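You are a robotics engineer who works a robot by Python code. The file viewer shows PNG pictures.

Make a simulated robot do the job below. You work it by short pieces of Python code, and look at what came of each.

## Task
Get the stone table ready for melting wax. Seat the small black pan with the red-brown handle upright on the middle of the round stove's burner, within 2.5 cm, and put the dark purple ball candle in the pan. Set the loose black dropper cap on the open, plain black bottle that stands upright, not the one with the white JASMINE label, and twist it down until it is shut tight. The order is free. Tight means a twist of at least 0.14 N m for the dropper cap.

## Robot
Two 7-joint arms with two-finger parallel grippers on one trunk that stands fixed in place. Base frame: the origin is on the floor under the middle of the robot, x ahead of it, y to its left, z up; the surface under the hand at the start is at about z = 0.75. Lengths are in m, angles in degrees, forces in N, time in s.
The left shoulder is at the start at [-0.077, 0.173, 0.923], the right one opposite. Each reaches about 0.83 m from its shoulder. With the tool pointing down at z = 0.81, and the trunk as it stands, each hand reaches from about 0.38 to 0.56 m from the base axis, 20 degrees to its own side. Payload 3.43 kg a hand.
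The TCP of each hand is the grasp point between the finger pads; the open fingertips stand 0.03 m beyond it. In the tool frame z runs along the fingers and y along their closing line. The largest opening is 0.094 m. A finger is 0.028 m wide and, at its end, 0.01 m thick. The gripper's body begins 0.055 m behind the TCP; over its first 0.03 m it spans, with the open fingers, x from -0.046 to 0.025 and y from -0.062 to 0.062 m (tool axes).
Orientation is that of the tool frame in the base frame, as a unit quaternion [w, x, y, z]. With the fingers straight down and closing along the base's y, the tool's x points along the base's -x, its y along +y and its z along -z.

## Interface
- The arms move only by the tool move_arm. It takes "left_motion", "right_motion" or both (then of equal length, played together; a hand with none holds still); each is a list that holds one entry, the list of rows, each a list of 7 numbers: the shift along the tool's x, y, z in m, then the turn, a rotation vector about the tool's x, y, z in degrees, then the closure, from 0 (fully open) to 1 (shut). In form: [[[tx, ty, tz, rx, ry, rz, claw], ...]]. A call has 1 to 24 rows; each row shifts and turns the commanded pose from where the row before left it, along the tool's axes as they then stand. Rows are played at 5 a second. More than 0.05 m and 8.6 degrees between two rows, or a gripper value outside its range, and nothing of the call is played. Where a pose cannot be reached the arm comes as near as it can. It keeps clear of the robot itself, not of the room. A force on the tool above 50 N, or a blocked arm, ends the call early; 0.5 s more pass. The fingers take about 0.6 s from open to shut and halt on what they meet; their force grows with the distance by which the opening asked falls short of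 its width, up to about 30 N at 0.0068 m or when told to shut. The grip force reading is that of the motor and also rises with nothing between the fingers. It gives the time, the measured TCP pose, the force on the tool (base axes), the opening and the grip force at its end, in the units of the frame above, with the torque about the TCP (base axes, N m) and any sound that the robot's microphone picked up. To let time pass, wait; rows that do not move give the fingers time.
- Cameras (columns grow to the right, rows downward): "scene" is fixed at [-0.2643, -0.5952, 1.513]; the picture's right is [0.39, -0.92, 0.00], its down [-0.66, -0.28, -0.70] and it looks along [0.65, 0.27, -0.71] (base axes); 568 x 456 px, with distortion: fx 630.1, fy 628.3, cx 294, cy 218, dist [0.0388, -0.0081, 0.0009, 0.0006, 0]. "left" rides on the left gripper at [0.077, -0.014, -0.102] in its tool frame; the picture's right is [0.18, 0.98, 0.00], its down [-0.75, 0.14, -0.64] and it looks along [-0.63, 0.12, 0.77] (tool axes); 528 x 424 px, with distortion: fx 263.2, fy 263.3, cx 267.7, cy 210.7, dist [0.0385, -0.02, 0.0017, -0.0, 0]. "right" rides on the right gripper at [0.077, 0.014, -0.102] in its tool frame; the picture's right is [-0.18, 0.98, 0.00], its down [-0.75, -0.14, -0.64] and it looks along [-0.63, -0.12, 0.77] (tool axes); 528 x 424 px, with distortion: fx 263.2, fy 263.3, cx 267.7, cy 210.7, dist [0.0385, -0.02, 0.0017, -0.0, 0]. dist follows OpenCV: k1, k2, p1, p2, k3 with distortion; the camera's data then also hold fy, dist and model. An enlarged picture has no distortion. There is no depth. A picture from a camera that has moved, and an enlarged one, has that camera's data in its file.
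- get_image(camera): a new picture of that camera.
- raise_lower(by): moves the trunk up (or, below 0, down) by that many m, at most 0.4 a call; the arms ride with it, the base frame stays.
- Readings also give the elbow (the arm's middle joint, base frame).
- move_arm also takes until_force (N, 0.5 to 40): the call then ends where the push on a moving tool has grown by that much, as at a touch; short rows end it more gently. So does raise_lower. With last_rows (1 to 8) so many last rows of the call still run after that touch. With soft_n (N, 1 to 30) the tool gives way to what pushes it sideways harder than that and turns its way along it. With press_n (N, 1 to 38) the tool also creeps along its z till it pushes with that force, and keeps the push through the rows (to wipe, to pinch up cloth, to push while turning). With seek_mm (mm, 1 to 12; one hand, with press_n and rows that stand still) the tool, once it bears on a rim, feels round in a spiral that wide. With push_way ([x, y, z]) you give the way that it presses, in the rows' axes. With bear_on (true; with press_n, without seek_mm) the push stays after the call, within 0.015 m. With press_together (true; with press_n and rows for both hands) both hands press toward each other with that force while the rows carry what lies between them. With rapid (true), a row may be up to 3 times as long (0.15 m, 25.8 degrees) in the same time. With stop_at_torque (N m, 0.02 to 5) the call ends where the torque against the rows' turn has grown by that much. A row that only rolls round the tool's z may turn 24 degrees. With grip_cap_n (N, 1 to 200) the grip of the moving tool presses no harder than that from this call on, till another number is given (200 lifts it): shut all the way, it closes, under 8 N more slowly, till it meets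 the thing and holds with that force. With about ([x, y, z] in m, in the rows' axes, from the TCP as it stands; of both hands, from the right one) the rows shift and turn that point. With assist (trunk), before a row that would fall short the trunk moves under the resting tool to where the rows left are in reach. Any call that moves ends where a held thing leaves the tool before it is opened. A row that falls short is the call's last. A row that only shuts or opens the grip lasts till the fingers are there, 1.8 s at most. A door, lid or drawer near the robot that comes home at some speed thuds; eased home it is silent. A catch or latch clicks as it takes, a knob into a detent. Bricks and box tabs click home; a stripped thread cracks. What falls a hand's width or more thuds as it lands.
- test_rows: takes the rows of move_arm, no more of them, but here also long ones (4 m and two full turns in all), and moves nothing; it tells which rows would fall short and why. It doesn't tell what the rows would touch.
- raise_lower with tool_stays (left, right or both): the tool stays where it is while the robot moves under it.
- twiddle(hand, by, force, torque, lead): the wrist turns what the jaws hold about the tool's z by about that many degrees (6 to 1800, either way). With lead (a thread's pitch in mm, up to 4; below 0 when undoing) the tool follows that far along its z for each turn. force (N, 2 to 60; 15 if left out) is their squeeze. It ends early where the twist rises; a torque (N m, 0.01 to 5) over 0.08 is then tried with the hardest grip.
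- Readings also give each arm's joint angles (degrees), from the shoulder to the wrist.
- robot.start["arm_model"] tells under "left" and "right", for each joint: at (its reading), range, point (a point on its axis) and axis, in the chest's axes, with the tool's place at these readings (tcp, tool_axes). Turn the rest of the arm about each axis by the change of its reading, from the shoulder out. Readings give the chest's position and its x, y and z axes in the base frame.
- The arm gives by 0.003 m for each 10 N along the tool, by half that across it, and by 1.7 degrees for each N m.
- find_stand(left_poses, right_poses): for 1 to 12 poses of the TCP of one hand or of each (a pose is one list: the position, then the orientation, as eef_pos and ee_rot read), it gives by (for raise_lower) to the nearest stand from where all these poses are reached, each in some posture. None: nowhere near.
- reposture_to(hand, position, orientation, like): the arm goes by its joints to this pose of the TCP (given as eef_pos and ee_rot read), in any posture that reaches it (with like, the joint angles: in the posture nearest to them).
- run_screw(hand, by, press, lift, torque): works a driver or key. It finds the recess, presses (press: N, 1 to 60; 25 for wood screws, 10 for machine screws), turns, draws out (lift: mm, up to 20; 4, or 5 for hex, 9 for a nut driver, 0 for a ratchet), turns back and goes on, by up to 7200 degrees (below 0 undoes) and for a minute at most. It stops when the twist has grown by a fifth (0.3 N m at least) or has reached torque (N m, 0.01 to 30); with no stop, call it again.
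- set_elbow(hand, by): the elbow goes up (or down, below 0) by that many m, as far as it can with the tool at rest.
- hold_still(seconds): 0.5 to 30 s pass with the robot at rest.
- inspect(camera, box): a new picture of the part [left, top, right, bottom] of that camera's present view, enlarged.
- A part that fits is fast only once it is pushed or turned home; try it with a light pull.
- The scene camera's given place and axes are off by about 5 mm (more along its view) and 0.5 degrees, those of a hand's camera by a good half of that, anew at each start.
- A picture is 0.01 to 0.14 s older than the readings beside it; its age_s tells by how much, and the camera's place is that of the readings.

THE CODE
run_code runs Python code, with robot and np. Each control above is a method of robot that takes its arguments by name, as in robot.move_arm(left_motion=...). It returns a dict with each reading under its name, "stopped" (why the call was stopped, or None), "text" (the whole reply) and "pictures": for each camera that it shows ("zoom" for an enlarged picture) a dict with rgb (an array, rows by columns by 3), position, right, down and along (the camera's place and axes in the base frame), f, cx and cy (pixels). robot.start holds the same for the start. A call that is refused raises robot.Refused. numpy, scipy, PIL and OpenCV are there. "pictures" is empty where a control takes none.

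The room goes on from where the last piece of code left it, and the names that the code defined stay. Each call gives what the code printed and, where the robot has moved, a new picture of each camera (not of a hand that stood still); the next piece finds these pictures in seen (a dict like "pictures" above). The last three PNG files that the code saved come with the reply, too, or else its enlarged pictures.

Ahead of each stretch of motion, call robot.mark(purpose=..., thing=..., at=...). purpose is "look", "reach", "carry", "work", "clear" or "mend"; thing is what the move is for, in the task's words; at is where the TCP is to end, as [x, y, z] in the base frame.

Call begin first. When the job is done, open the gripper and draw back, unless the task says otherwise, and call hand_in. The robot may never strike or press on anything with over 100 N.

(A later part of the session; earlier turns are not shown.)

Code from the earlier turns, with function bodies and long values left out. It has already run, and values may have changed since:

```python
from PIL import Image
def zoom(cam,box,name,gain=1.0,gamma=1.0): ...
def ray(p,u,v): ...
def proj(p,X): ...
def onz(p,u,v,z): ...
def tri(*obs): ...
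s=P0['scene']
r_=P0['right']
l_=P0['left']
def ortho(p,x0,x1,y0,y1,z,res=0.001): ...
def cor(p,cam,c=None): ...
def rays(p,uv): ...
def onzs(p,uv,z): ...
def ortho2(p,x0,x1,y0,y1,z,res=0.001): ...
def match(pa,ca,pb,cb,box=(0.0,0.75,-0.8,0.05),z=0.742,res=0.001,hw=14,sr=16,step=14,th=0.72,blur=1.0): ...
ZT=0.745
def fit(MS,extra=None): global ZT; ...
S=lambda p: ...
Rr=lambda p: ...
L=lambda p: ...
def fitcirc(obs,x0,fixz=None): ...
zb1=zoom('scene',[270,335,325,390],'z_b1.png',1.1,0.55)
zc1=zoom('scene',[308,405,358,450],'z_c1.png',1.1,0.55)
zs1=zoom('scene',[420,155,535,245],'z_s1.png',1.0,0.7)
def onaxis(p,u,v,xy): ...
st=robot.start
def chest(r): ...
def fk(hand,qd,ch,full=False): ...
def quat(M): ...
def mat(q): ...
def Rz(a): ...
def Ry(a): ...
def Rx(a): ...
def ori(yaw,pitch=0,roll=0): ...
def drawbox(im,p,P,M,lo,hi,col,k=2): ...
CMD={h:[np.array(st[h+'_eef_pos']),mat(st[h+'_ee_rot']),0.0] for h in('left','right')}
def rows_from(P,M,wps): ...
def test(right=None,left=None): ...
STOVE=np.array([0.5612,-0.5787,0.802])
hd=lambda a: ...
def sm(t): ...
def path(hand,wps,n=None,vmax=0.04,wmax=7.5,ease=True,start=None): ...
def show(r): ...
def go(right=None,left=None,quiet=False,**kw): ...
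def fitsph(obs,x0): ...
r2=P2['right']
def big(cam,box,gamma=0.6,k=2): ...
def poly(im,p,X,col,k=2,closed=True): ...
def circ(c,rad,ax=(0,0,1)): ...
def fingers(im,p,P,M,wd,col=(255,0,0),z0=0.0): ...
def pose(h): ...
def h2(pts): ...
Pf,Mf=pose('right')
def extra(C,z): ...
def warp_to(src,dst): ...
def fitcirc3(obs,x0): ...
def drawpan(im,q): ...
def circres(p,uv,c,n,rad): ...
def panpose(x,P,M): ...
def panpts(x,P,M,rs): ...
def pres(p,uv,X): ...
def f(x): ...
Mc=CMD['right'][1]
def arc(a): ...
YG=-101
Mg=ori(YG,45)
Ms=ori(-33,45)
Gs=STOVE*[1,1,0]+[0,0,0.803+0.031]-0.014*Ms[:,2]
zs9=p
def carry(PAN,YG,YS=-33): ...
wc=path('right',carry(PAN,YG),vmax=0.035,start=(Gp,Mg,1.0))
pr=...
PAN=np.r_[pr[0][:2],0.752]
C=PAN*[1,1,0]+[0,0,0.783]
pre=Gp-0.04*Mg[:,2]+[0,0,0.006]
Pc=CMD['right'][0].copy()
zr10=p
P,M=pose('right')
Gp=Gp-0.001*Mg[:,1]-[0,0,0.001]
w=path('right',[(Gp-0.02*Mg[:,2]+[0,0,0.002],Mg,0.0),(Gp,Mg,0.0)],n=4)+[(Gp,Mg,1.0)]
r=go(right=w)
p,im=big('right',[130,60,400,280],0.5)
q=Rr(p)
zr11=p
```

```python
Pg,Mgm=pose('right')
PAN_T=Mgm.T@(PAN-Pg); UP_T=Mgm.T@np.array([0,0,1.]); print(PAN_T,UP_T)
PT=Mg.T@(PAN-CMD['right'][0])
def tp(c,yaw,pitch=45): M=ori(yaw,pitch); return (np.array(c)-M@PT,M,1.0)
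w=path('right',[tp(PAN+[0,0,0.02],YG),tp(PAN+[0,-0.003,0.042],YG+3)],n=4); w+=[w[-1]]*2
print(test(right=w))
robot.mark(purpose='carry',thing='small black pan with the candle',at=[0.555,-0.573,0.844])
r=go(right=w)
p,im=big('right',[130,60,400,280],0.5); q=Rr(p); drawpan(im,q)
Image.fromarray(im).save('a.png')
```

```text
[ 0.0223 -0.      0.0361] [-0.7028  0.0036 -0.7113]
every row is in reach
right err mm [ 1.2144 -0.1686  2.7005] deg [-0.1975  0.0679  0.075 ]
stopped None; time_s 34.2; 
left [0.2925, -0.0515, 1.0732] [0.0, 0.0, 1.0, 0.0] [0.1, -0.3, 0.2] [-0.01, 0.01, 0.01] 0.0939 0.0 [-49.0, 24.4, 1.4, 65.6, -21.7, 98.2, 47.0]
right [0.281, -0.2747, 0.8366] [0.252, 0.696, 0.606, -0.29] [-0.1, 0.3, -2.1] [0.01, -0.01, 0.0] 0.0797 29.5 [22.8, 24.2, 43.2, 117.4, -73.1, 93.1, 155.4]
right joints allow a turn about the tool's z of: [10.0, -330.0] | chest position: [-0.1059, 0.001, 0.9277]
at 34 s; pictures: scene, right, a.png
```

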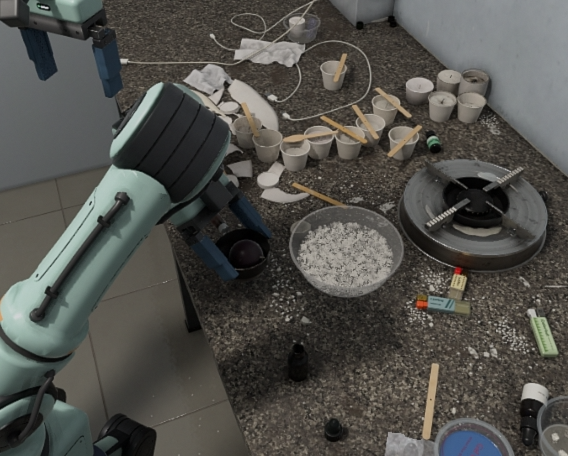

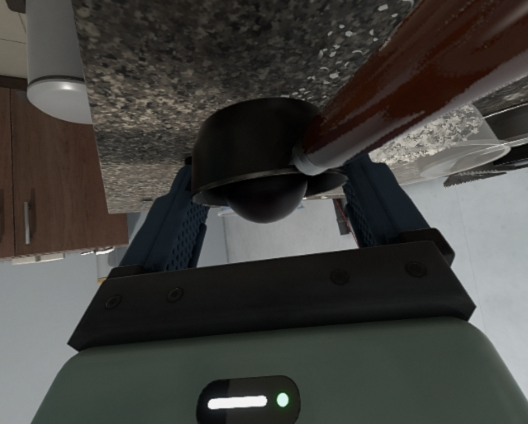

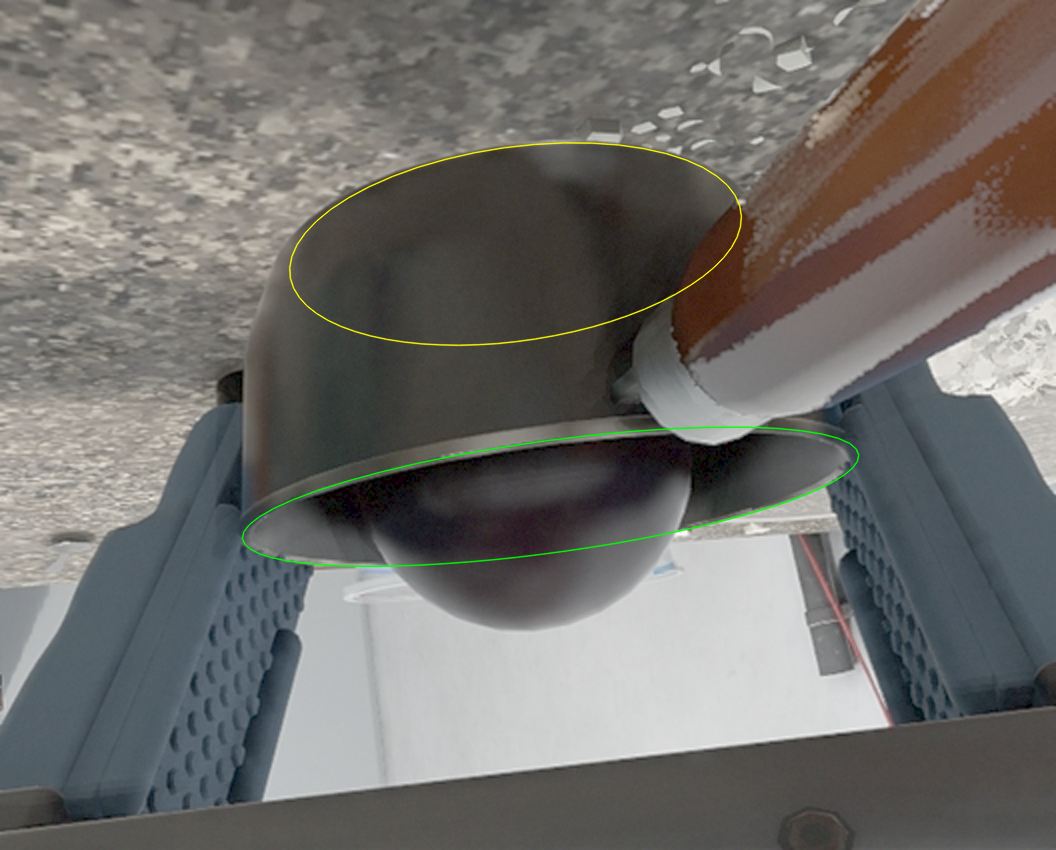

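```python
STOVE=np.array([0.562,-0.578,0.804])
w=path('right',[tp(PAN+[0.010,-0.028,0.088],YG+14),tp([0.40,-0.44,0.85],-60),tp([0.535,-0.558,0.845],-37),tp(np.r_[STOVE[:2],0.824],-33)],vmax=0.032)
for p_,m_,c_ in w: print(p_+m_@PT)
print(len(w),test(right=w))
r=go(right=w)
p,im=big('scene',[405,130,555,265],0.6); q=S(p); zs12=p; print(drawpan(im,q))
poly(im,q,circ(STOVE,0.021),(255,0,0))
Image.fromarray(im).save('b.png')
p,im=big('right',[110,0,430,260],0.55); q=Rr(p); zr12=p; drawpan(im,q)
poly(im,q,circ(STOVE,0.021),(255,0,0));poly(im,q,circ(STOVE-[0,0,0.006],0.054),(255,0,255))
Image.fromarray(im).save('a.png')
```

```text
[ 0.2823 -0.2917  0.8072]
[ 0.2902 -0.3074  0.8297]
[ 0.3046 -0.3274  0.8409]
[ 0.3242 -0.3506  0.8431]
[ 0.3439 -0.374   0.8449]
[ 0.3637 -0.3973  0.8467]
[ 0.3834 -0.4205  0.8485]
[ 0.4043 -0.4426  0.8494]
[ 0.4266 -0.4633  0.849 ]
[ 0.4495 -0.4833  0.8482]
[ 0.4724 -0.5033  0.8473]
[ 0.4953 -0.5233  0.8465]
[ 0.518  -0.5431  0.8453]
[ 0.54   -0.5612  0.8386]
[ 0.5548 -0.5726  0.8296]
[ 0.562 -0.578  0.824]
16 every row is in reach
right err mm [ 2.0471 -0.653   2.1005] deg [-0.0779  0.1327 -0.123 ]
stopped None; time_s 37.9; 
left [0.2927, -0.0517, 1.0731] [0.0, 0.0, 1.0, 0.0] [0.6, 0.8, 0.3] [0.02, -0.02, -0.01] 0.0939 0.0 [-49.0, 24.3, 1.4, 65.8, -21.7, 98.0, 47.0]
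right [0.5552, -0.5741, 0.866] [0.366, 0.263, 0.886, -0.11] [0.8, 0.4, -1.3] [0.01, 0.0, 0.02] 0.0797 29.9 [41.7, 49.5, 48.5, 38.3, -69.5, 43.7, 24.7]
right joints allow a turn about the tool's z of: [150.0, -190.0] | chest position: [-0.1056, 0.0008, 0.9284]
[ 0.5633 -0.5795  0.8246]
at 38 s; pictures: scene, right, b.png, a.png
```

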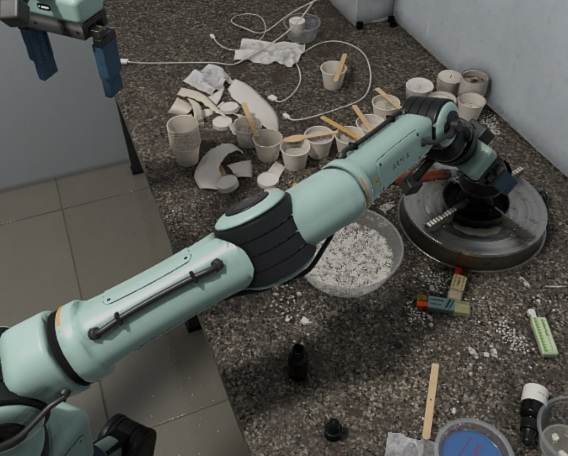

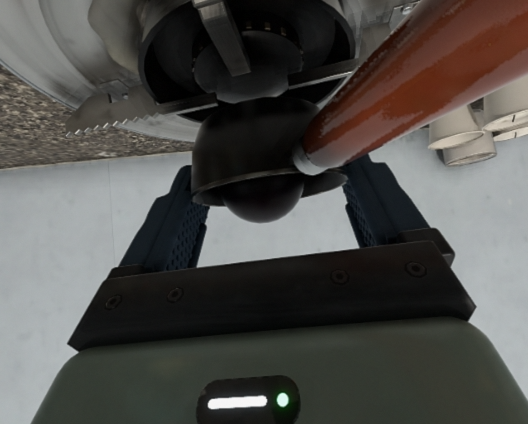

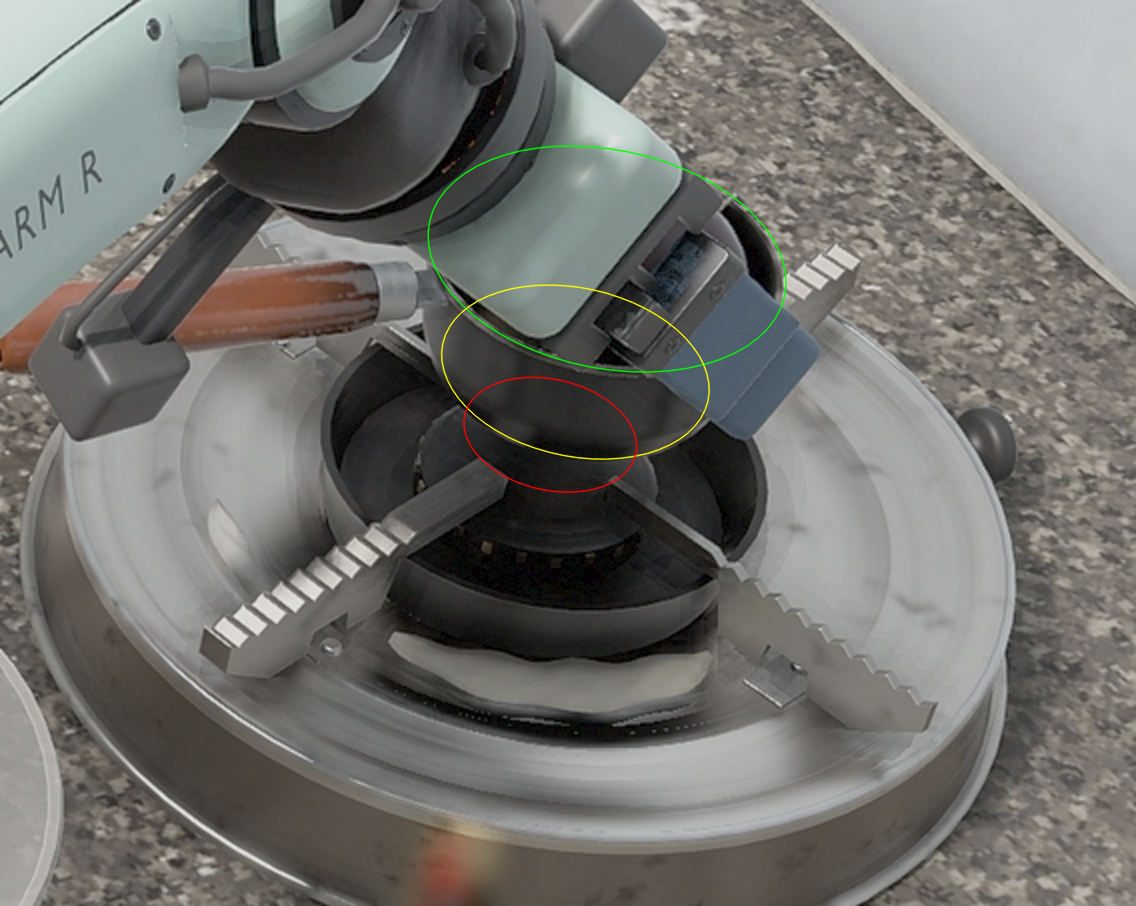

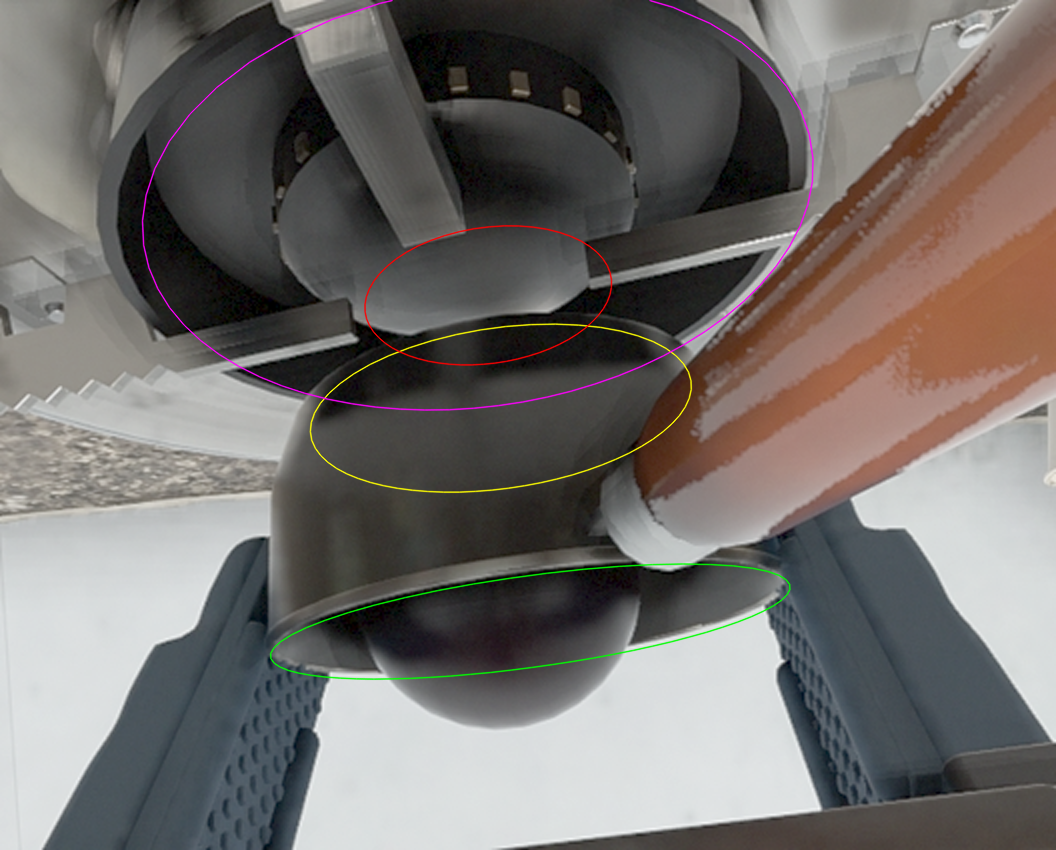

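```python
T=[tri((S(zs1),*a),(Rr(zr12),*h2([b])[0])) for a,b in [((241,225),(432,238)),((236,169),(592,286)),((327,234),(357,340))]]
for t in T: print(t)
print((T[1][0]+T[2][0])/2)
for z in(0.800,0.803,0.806):
    a=[onz(Rr(zr12),*h2([b])[0],z) for b in[(432,238),(592,286),(357,340)]]; print(z,(a[1]+a[2])/2,np.linalg.norm(a[1]-a[2]),a[0])
    a=[onz(S(zs1),*b,z) for b in[(241,225),(236,169),(327,234),(320,175)]]; print('   ',np.mean(a,0),np.linalg.norm(a[1]-a[2]))
```

```text
(array([ 0.5393, -0.5681,  0.8073]), array([0.0007, 0.0007]))
(array([ 0.5681, -0.561 ,  0.8066]), array([0.0001, 0.0001]))
(array([ 0.5466, -0.595 ,  0.8077]), array([0.0001, 0.0001]))
[ 0.5573 -0.578   0.8072]
0.8 [ 0.5672 -0.5864  0.8   ] 0.04440196208056434 [ 0.5464 -0.575   0.8   ]
    [ 0.5659 -0.5778  0.8   ] 0.039952603773329695
0.803 [ 0.5631 -0.583   0.803 ] 0.042826246591644204 [ 0.543  -0.5719  0.803 ]
    [ 0.5624 -0.5779  0.803 ] 0.03978453225870129
0.806 [ 0.559  -0.5795  0.806 ] 0.04125053110272411 [ 0.5397 -0.5689  0.806 ]
    [ 0.5589 -0.5779  0.806 ] 0.03961646074407297
at 38 s; pictures: none, as the robot has not moved
```

```python
STOVE=np.array([0.5574,-0.578,0.8072])
P,M=pose('right'); c=P+M@PAN_T; d=STOVE-c; print(d)
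Pc,Mc,_=CMD['right']
w=[(Pc+d*[0.6,0.6,0.3],Mc,1.0),(Pc+d*[1,1,0.6],Mc,1.0),(Pc+d*[1,1,0.8],Mc,1.0),(Pc+d*[1,1,0.95],Mc,1.0),(Pc+d+[0,0,-0.001],Mc,1.0),(Pc+d+[0,0,-0.0025],Mc,1.0)]+[(Pc+d+[0,0,-0.0025],Mc,1.0)]*2
r=go(right=w,until_force=3.5)
p,im=big('right',[110,20,430,280],0.55); q=Rr(p); print(drawpan(im,q))
poly(im,q,circ(STOVE,0.021),(255,0,0))
Image.fromarray(im).save('a.png')
```

```text
[-0.0059  0.0015 -0.0174]
right err mm [1.7173 0.2191 6.2468] deg [0.0828 0.0204 0.3501]
stopped stopped in row 7 (right hand): the force on the tool changed by as much as was asked; the commanded pose now lies on the row's line, as far along as the tool got; time_s 39.8; 
left [0.2925, -0.0515, 1.0731] [0.0, 0.0, 1.0, 0.0] [-0.8, -0.5, 0.5] [0.02, -0.02, 0.0] 0.0939 0.0 [-49.0, 24.3, 1.4, 65.8, -21.7, 98.1, 47.0]
right [0.549, -0.5717, 0.8502] [0.367, 0.26, 0.887, -0.107] [0.2, 0.0, 0.0] [0.01, -0.01, 0.02] 0.0797 30.1 [44.3, 48.1, 47.2, 44.7, -70.1, 40.1, 28.5]
right joints allow a turn about the tool's z of: [150.0, -200.0] | chest position: [-0.1058, 0.001, 0.9283] | stopped in row 7 (right hand): the force on the tool changed by as much as was asked; the commanded pose now lies on the row's line, as far along as the tool got
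[ 0.5572 -0.5769  0.8088]
at 40 s; pictures: scene, right, a.png
```

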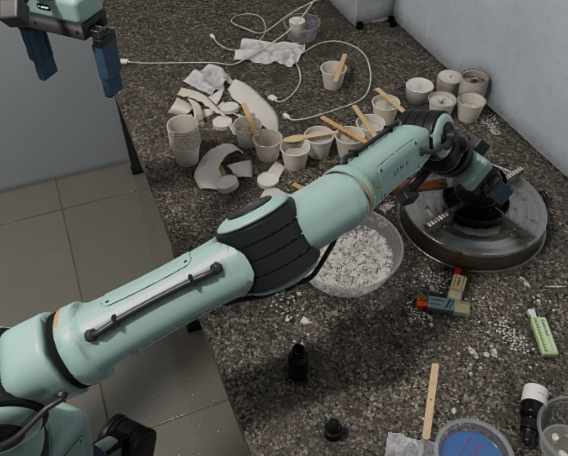

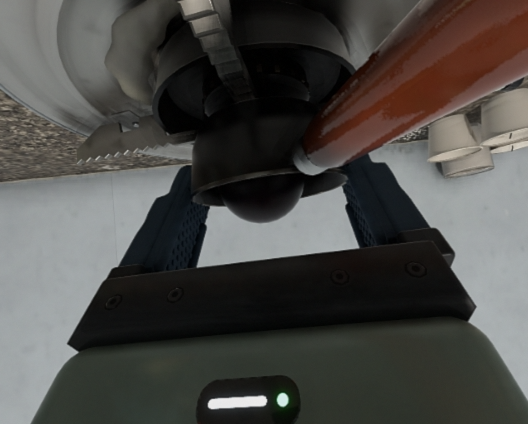

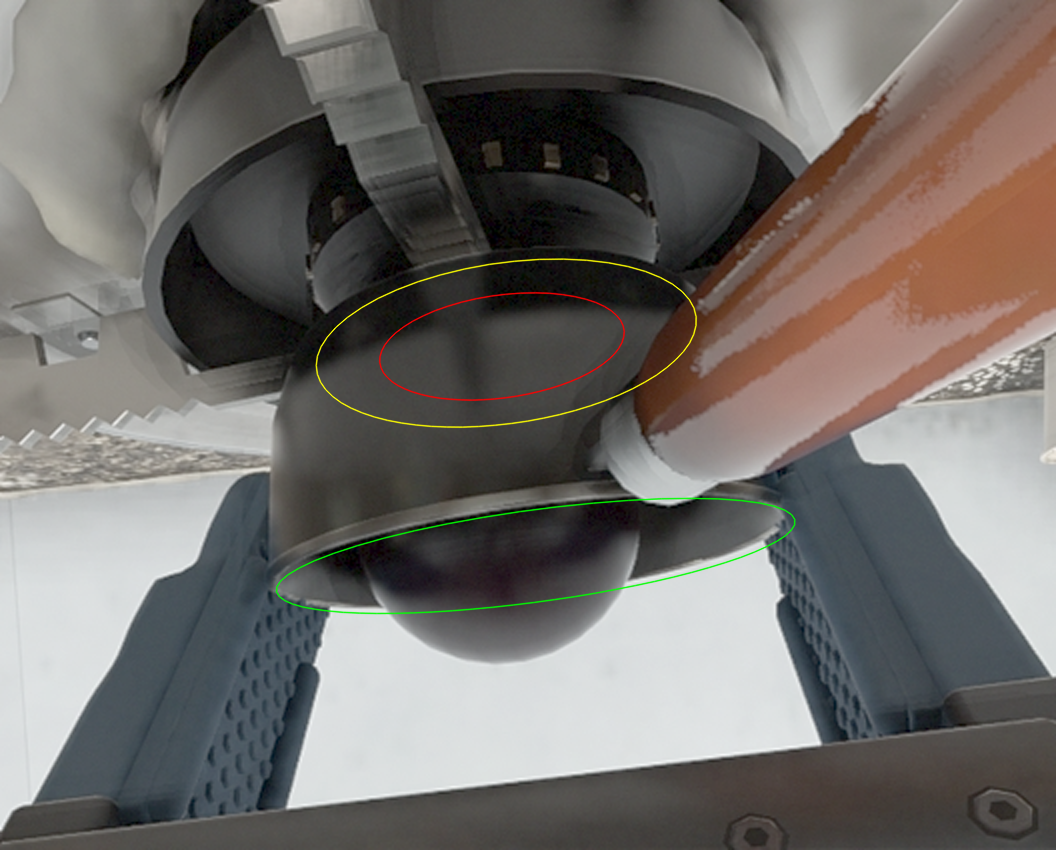

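```python
P,M=pose('right'); Mc=ori(-33,45); Pc=P-[0.001,0,0.0012]
CMD['right']=[Pc,M,1.0]
end=Pc-0.075*Mc[:,2]+[0,0,0.005]
robot.mark(purpose='clear',thing='small black pan',at=[float(v) for v in end])
w=[(Pc,M,0.0)]+path('right',[(Pc-0.04*Mc[:,2],Mc,0.0),(end,ori(-33,43),0.0)],n=4,start=(Pc,M,0.0))
print(test(right=w))
r=go(right=w)
p,im=big('scene',[405,130,555,265],0.6); q=S(p)
poly(im,q,circ(STOVE+[0,0,0.0365],0.0417),(255,0,0)); Image.fromarray(im).save('b.png')
p,im=big('right',[130,0,400,220],0.55); q=Rr(p)
poly(im,q,circ(STOVE+[0,0,0.0365],0.0417),(255,0,0)); Image.fromarray(im).save('a.png')
```

```text
every row is in reach
right err mm [ 1.1772  1.4162 -0.033 ] deg [-0.2283 -0.3127 -0.2883]
stopped None; time_s 41.5; 
left [0.2925, -0.0514, 1.0731] [0.0, 0.0, 1.0, 0.0] [0.2, -1.1, 0.2] [-0.02, 0.01, 0.04] 0.0939 0.2 [-49.0, 24.4, 1.4, 65.8, -21.7, 98.1, 47.0]
right [0.5047, -0.5414, 0.907] [0.354, 0.266, 0.89, -0.106] [-0.6, -0.3, 0.9] [-0.01, 0.03, 0.02] 0.0939 0.0 [51.5, 32.7, 47.7, 64.2, -66.2, 40.2, 36.6]
right joints allow a turn about the tool's z of: [200.0, -210.0] | chest position: [-0.1058, 0.0011, 0.9283]
at 41 s; pictures: scene, right, b.png, a.png
```

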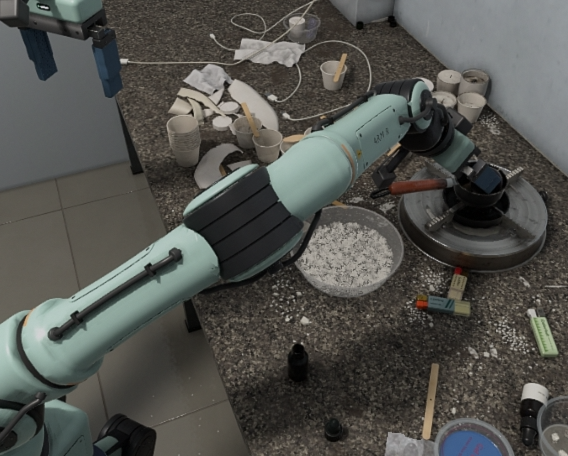

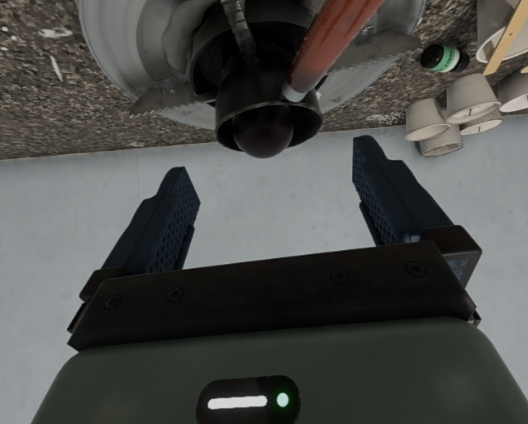

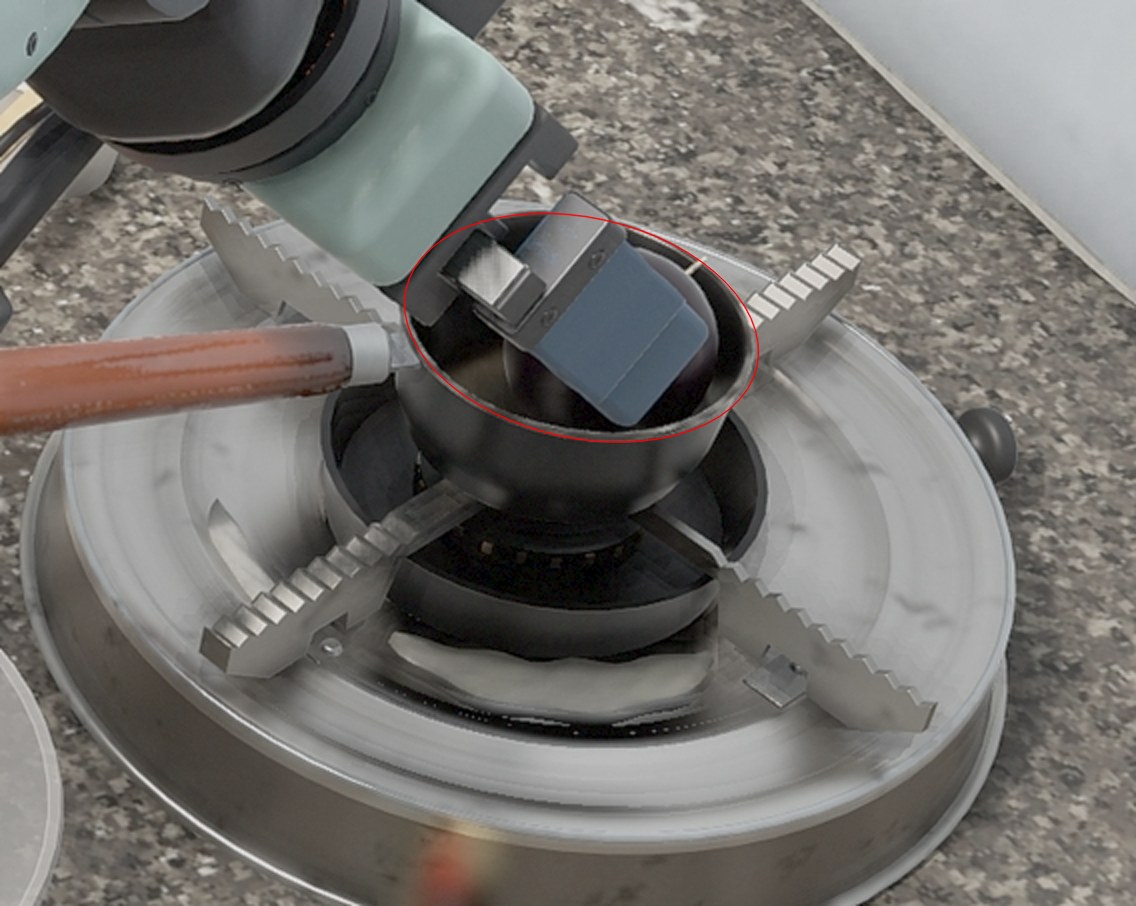

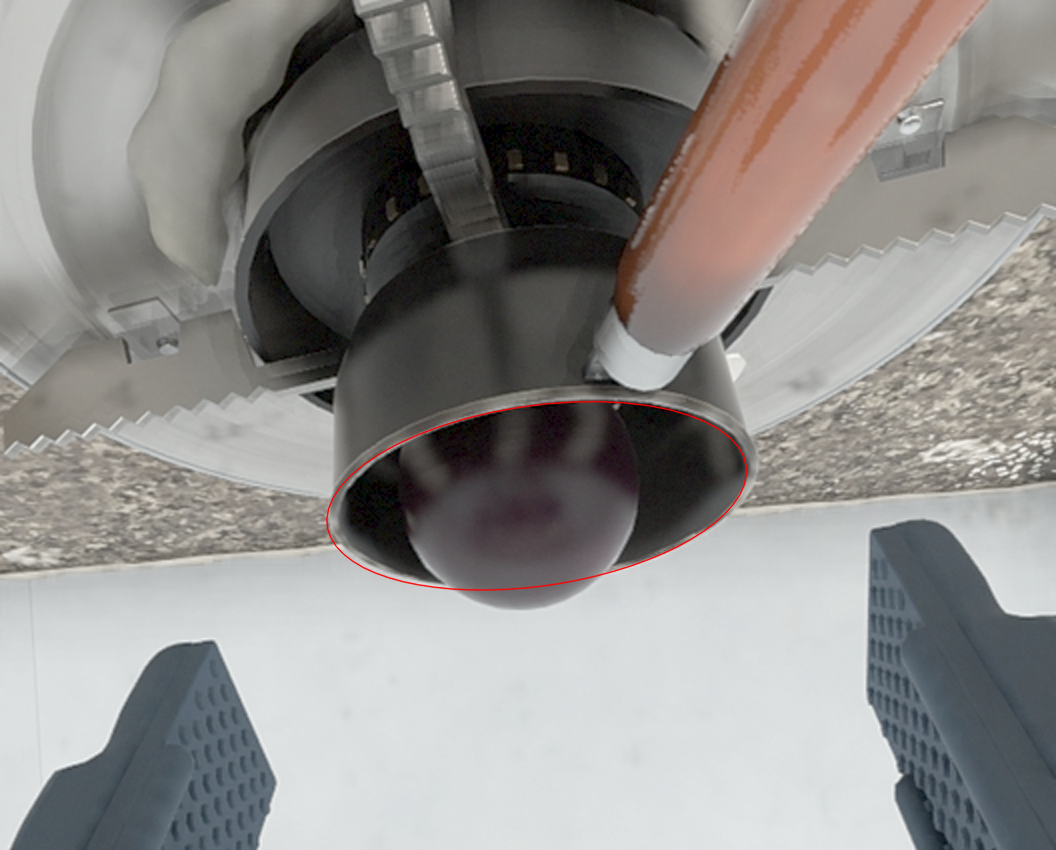

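```python
print('neck top',tri((S(zb1),289,113),(Rr(zr10),*h2([(349,605)])[0]),(Rr(zr11),*h2([(335,716)])[0])))
print('bulb top',tri((S(zc1),297,159),(Rr(zr10),*h2([(297,570)])[0])))
for z in(0.7505,0.752,0.7535):
    b=fitcirc([(S(zb1),[(289,386),(230,365),(347,365),(208,335),(368,335),(260,381),(318,381)])],[0.15,-0.42,0.75,0.014],z+0.0005)
    c=fitcirc([(S(zc1),[(285,374),(196,295),(375,310),(220,345),(345,355),(250,367),(315,369)])],[0.09,-0.5,0.75,0.012],z+0.0005)
    print(z,b[0],c[0],onaxis(S(zb1),289,113,b[0][:2]),onaxis(S(zc1),297,159,c[0][:2]))
BOT=np.array([0.1635,-0.4222,0.7515]); CAP=np.array([0.1003,-0.4968,0.7515])
def leftpose(az,t=21,d=0.018):
    Ml=ori(az+180,-(90-t)); return BOT*[1,1,0]+[0,0,0.7745]-d*Ml[:,2],Ml
for az,ycap in((-100,90),(-105,90),(-95,90)):
    G,Ml=leftpose(az); pre=G-0.05*hd(az)+[0,0,0.015]
    lw=path('left',[(np.array([0.27,-0.17,0.98]),ori(40,-28),0.2),(pre-0.04*hd(az)+[0,0,0.04],ori(az+180-5,-63),0.45),(pre,Ml,0.5)],n=20)
    rw=path('right',[(np.array([0.42,-0.54,0.935]),ori(-15,28),0.1),(np.array([0.16,-0.51,0.90]),ori(ycap-22,3),0.5),(CAP+[0,0,0.085],ori(ycap),0.58)],n=20)
    print(az,ycap,test(right=rw,left=lw))
    k=[4,9,14,19]
    lw2=[lw[i] for i in k]+[(G,Ml,0)]*9
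    rw2=[rw[i] for i in k]+[(CAP+[0,0,0.033],ori(ycap),0),(CAP+[0,0,0.11],ori(ycap+15),0),(BOT+[0,0,0.11],ori(135),0)]+[(BOT+[0,0,0.081],ori(y),0) for y in(135,50,-30,-70,-100,-140)]
    print('   ',test(right=rw2,left=lw2))
```

```text
neck top (array([ 0.1633, -0.4213,  0.8128]), array([0.0001, 0.0001, 0.0001]))
bulb top (array([ 0.1009, -0.4953,  0.7857]), array([0.0001, 0.0001]))
0.7505 [ 0.1656 -0.4208  0.7534  0.014 ] [-146.8737  -47.7503    0.75    154.3777] (np.float64(0.8094456123099252), np.float64(0.00029774019491178935)) (np.float64(294.91783323957577), np.float64(8.352091310345848))
0.752 [ 0.1648 -0.4211  0.7433  0.014 ] [ 0.101  -0.4955  0.7498  0.0114] (np.float64(0.810830579514351), np.float64(0.00029715440052758494)) (np.float64(0.7857267198714438), np.float64(0.00014871489070692178))
0.7535 [ 0.1639 -0.4215  0.7504  0.014 ] [ 0.1003 -0.4957  0.75    0.0114] (np.float64(0.8122155727966873), np.float64(0.00029656894830392577)) (np.float64(0.7871611820552818), np.float64(0.0001484209151457082))
-100 90 every row is in reach
    every row is in reach
-105 90 every row is in reach
    every row is in reach
-95 90 every row is in reach
    every row is in reach
at 41 s; pictures: scene
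```

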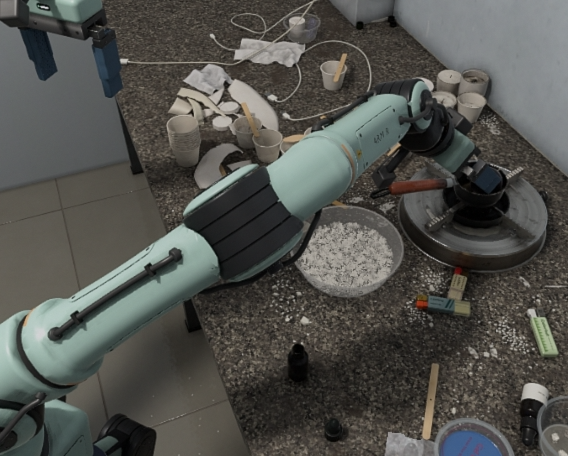

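```python
BOT=np.array([0.1637,-0.4214,0.753]); CAP=np.array([0.1008,-0.4955,0.753]); AZ=-100; YC=90
def leftpose(az,t=21,d=0.018,zc=0.776):
    Ml=ori(az+180,-(90-t)); return BOT*[1,1,0]+[0,0,zc]-d*Ml[:,2],Ml
GL,Ml=leftpose(AZ); pre=GL-0.045*hd(AZ)+[0,0,0.016]
lw=path('left',[(np.array([0.27,-0.17,0.98]),ori(40,-28),0.2),(pre-0.04*hd(AZ)+[0,0,0.04],ori(AZ+180-5,-63),0.42),(pre,Ml,0.45)],n=20)
rw=path('right',[(np.array([0.42,-0.54,0.935]),ori(-15,28),0.1),(np.array([0.16,-0.51,0.895]),ori(YC-22,3),0.5),(CAP+[0,0,0.078],ori(YC),0.58)],n=20)
print(test(right=rw,left=lw))
robot.mark(purpose='reach',thing='black dropper cap (right hand) and open black bottle (left hand)',at=[float(v) for v in CAP+[0,0,0.033]])
r=go(right=rw,left=lw); print(r['left_elbow'],r['right_elbow'])
```

```text
every row is in reach
right err mm [0.8 0.8 0. ] deg [-0.3242 -0.1621  0.    ]
left err mm [-0.2322  0.1345  0.4494] deg [-0.0734 -0.0214  0.0795]
stopped None; time_s 46.1; 
left [0.1742, -0.3604, 0.7989] [-0.434, -0.53, 0.631, -0.365] [-0.2, 0.0, 0.2] [0.0, 0.03, -0.02] 0.0521 0.1 [-11.0, 74.4, 52.1, 100.9, 49.7, -5.1, 46.6]
right [0.1016, -0.4947, 0.831] [-0.001, -0.707, 0.707, -0.003] [-0.9, 0.0, -0.8] [-0.05, 0.02, -0.01] 0.0397 0.1 [126.8, 60.2, 120.0, 117.5, -69.9, 88.4, -91.1]
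left joints allow a turn about the tool's z of: [360.0, -180.0] | right joints allow a turn about the tool's z of: [260.0, -80.0] | chest position: [-0.1059, 0.001, 0.9284]
[0.2388, 0.1112, 0.9566] [-0.1937, -0.4545, 1.0313]
at 46 s; pictures: scene, right, left
```

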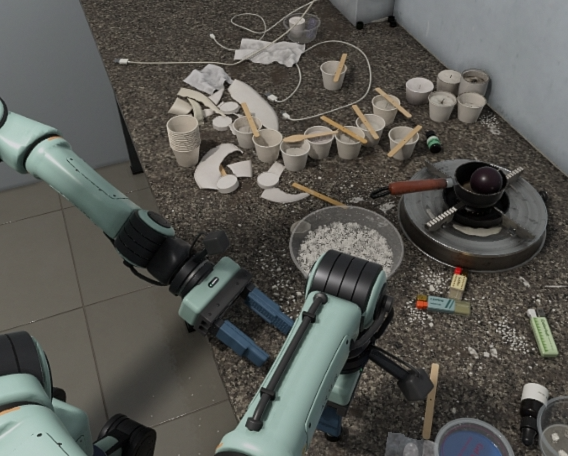

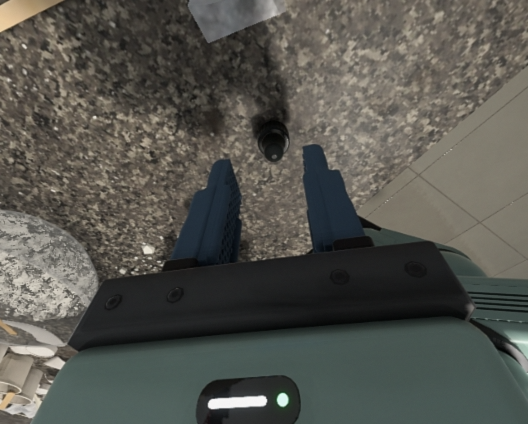

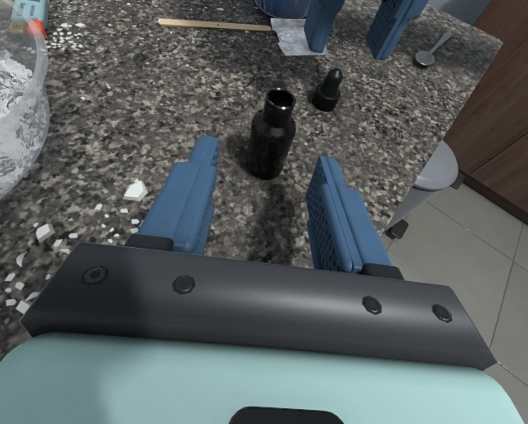

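```python
P13=dict(seen); r13=P13['right']; l13=P13['left']
bx_=(0.0,0.35,-0.68,-0.3)
MS2=[match(s,'scene',r13,'right',box=bx_,z=ZT,hw=10,sr=6,step=8,th=0.65),match(s,'scene',l13,'left',box=bx_,z=ZT,hw=10,sr=6,step=8,th=0.65),match(r13,'right',l13,'left',box=bx_,z=ZT,hw=10,sr=6,step=8,th=0.65)]
print([len(m[4]) for m in MS2])
p,im=big('left',[180,30,385,195],0.55); zl13=p; q=L(p)
Pl13,Ml13=pose('left'); Pr13,Mr13=pose('right')
fingers(im,q,Pl13,Ml13,0.0521,z0=0.029)
def drawbottle(im,q,B):
    poly(im,q,circ(B,0.014),(0,255,0));poly(im,q,circ(B+[0,0,0.0593],0.0085),(0,255,0))
def drawcap(im,q,C,n=np.array([0,0,1.])):
    poly(im,q,circ(C,0.0114,n),(255,255,0));poly(im,q,circ(C+0.0122*n,0.0114,n),(255,255,0));poly(im,q,circ(C+0.0335*n,0.002,n),(255,255,0))
drawbottle(im,q,BOT);drawcap(im,q,CAP); Image.fromarray(im).save('a.png')
p,im=big('right',[205,90,345,202],0.55); zr13=p; q=Rr(p)
fingers(im,q,Pr13,Mr13,0.0397,z0=0.029); drawcap(im,q,CAP); Image.fromarray(im).save('b.png')
```

```text
[490, 459, 293]
at 46 s; pictures: a.png, b.png
```

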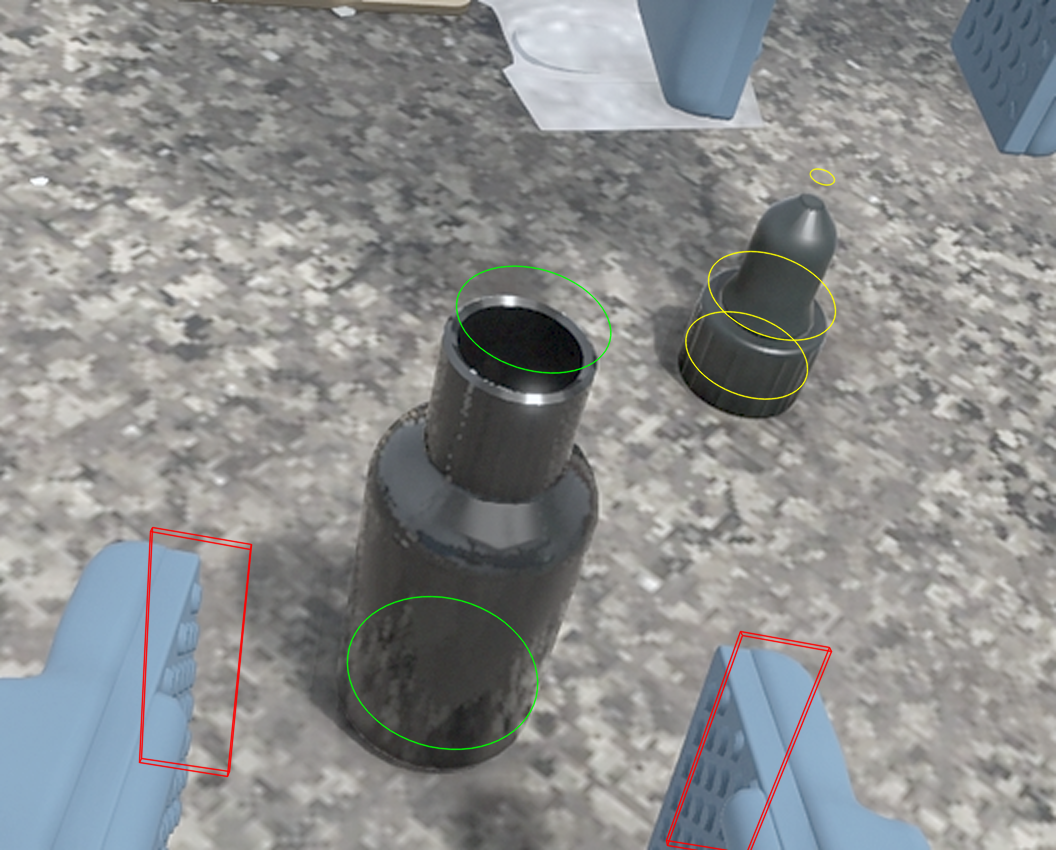

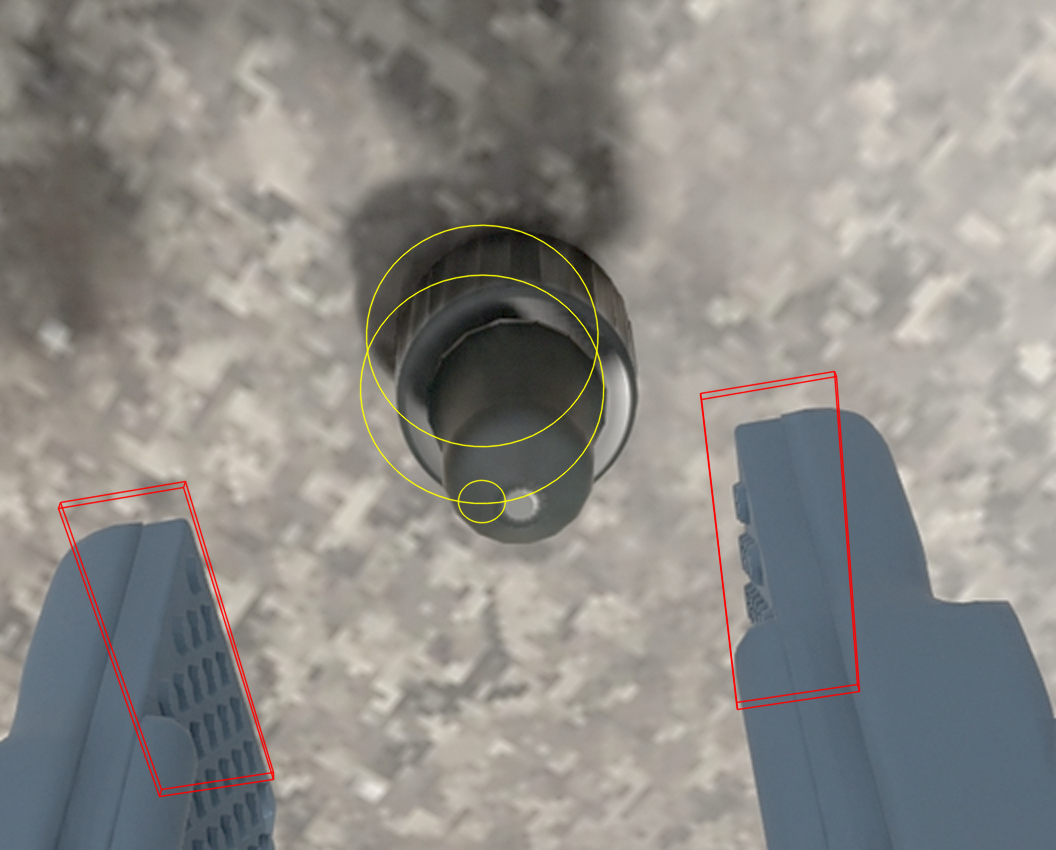

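```python
p,im=big('left',[70,250,470,340],0.6); zl14=p; Image.fromarray(im).save('a.png')
p,im=big('right',[70,245,470,335],0.6); zr14=p; Image.fromarray(im).save('b.png')
```

```text
at 46 s; pictures: a.png, b.png
```

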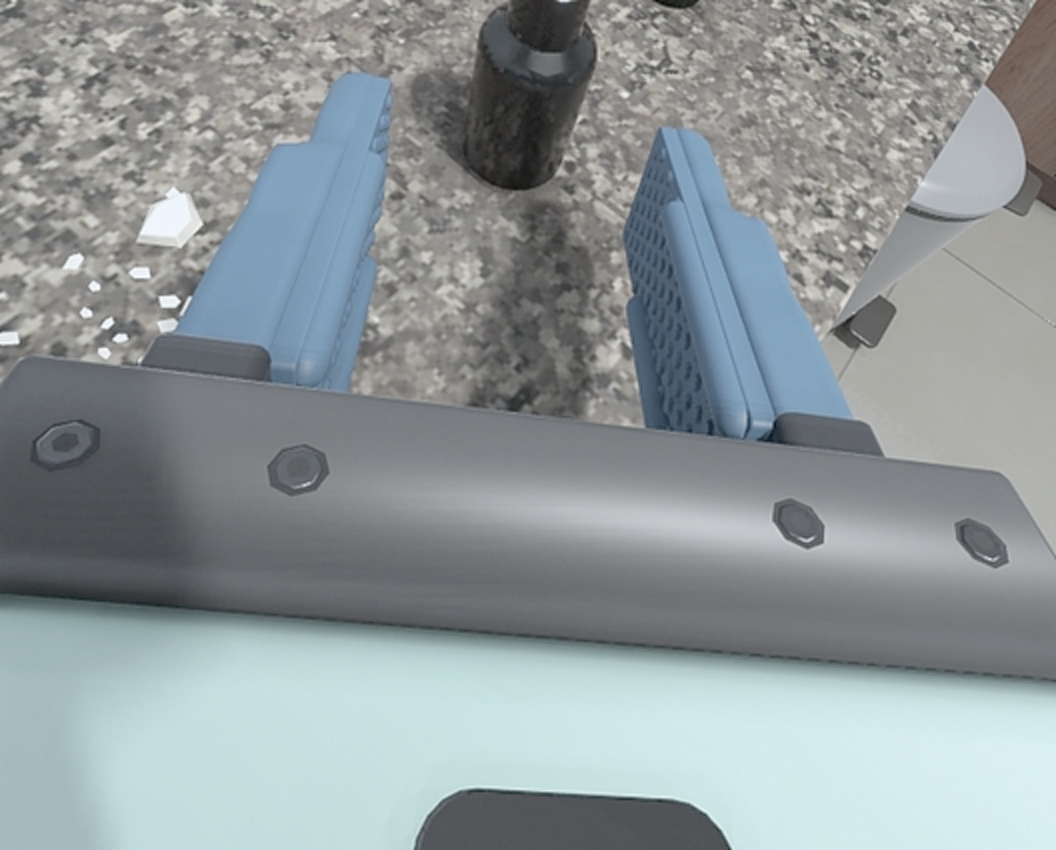

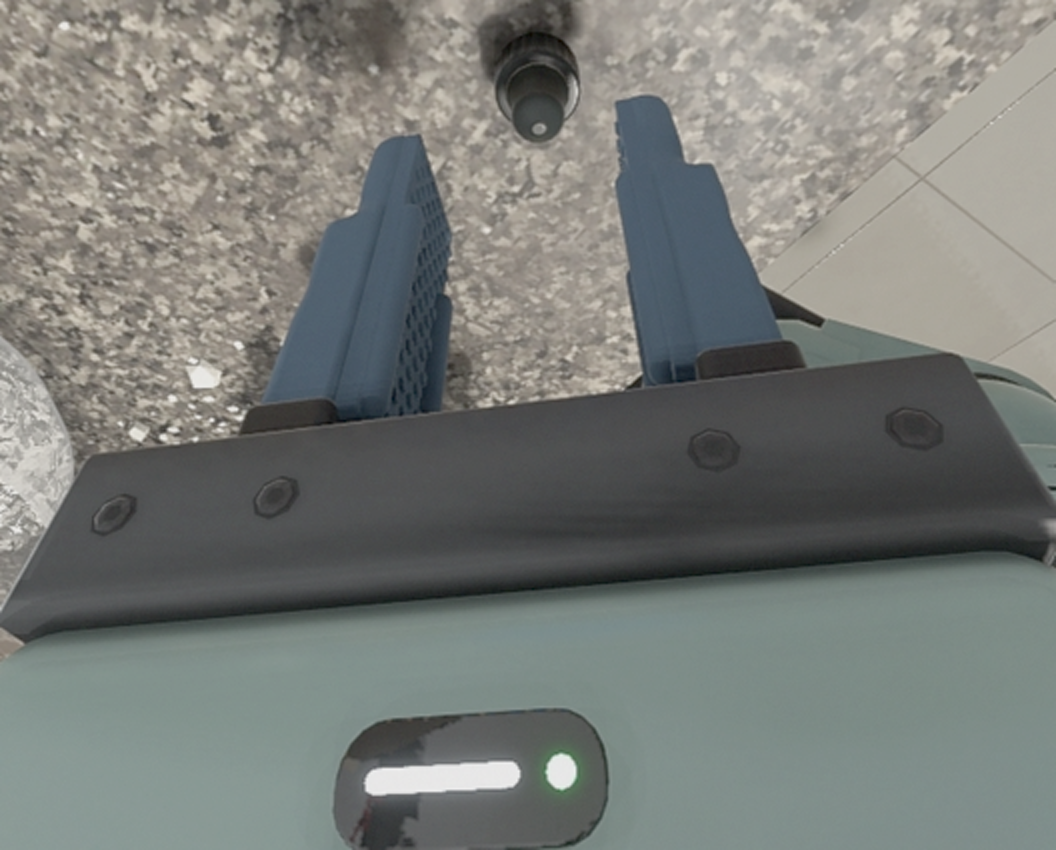

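```python
def intool(p,P,M):
    q=dict(p); q['position']=M.T@(p['position']-P)
    for k in('right','down','along'): q[k]=M.T@p[k]
    return q
for nm,p,P,M in(('r0',r_,np.array(st['right_eef_pos']),mat(st['right_ee_rot'])),('r2',r2,Pf,Mf),('r13',r13,Pr13,Mr13),('l0',l_,np.array(st['left_eef_pos']),mat(st['left_ee_rot'])),('l13',l13,Pl13,Ml13)):
    q=intool(p,P,M); print(nm,q['position'],q['right'],q['along'])
def nominal(p,hand):
    sg=1 if hand=='right' else -1
    q=dict(p); q.update(NOM[hand]); return q
qs=[intool(r_,np.array(st['right_eef_pos']),mat(st['right_ee_rot'])),intool(r2,Pf,Mf),intool(r13,Pr13,Mr13)]
ql=[intool(l_,np.array(st['left_eef_pos']),mat(st['left_ee_rot'])),intool(l13,Pl13,Ml13)]
mir=np.array([1,-1,1.])
avg={k:np.mean([q[k] for q in qs]+[q[k]*mir*(-1 if k=='right' else 1) for q in ql],0) for k in('position','right','down','along')}
NOM={'right':avg,'left':{k:v*mir*(-1 if k=='right' else 1) for k,v in avg.items()}}
print(NOM)
```

```text
r0 [ 0.0767  0.012  -0.1008] [-0.181   0.9835 -0.0004] [-0.6326 -0.1162  0.7657]
r2 [ 0.0766  0.0151 -0.1028] [-0.1869  0.9824  0.001 ] [-0.6321 -0.1211  0.7653]
r13 [ 0.0782  0.0148 -0.1029] [-0.1836  0.983   0.0004] [-0.6319 -0.1183  0.766 ]
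l0 [ 0.0762 -0.0135 -0.1015] [ 0.1857  0.9826 -0.0018] [-0.6309  0.1205  0.7664]
l13 [ 0.0771 -0.0154 -0.1018] [0.1842 0.9828 0.0033] [-0.6302  0.1155  0.7678]
{'right': {'position': array([ 0.077 ,  0.0142, -0.102 ]), 'right': array([-0.1843,  0.9829, -0.0001]), 'down': array([-0.7531, -0.1413, -0.6426]), 'along': array([-0.6316, -0.1183,  0.7662])}, 'left': {'position': array([ 0.077 , -0.0142, -0.102 ]), 'right': array([0.1843, 0.9829, 0.0001]), 'down': array([-0.7531,  0.1413, -0.6426]), 'along': array([-0.6316,  0.1183,  0.7662])}}
at 46 s; pictures: none, as the robot has not moved
```

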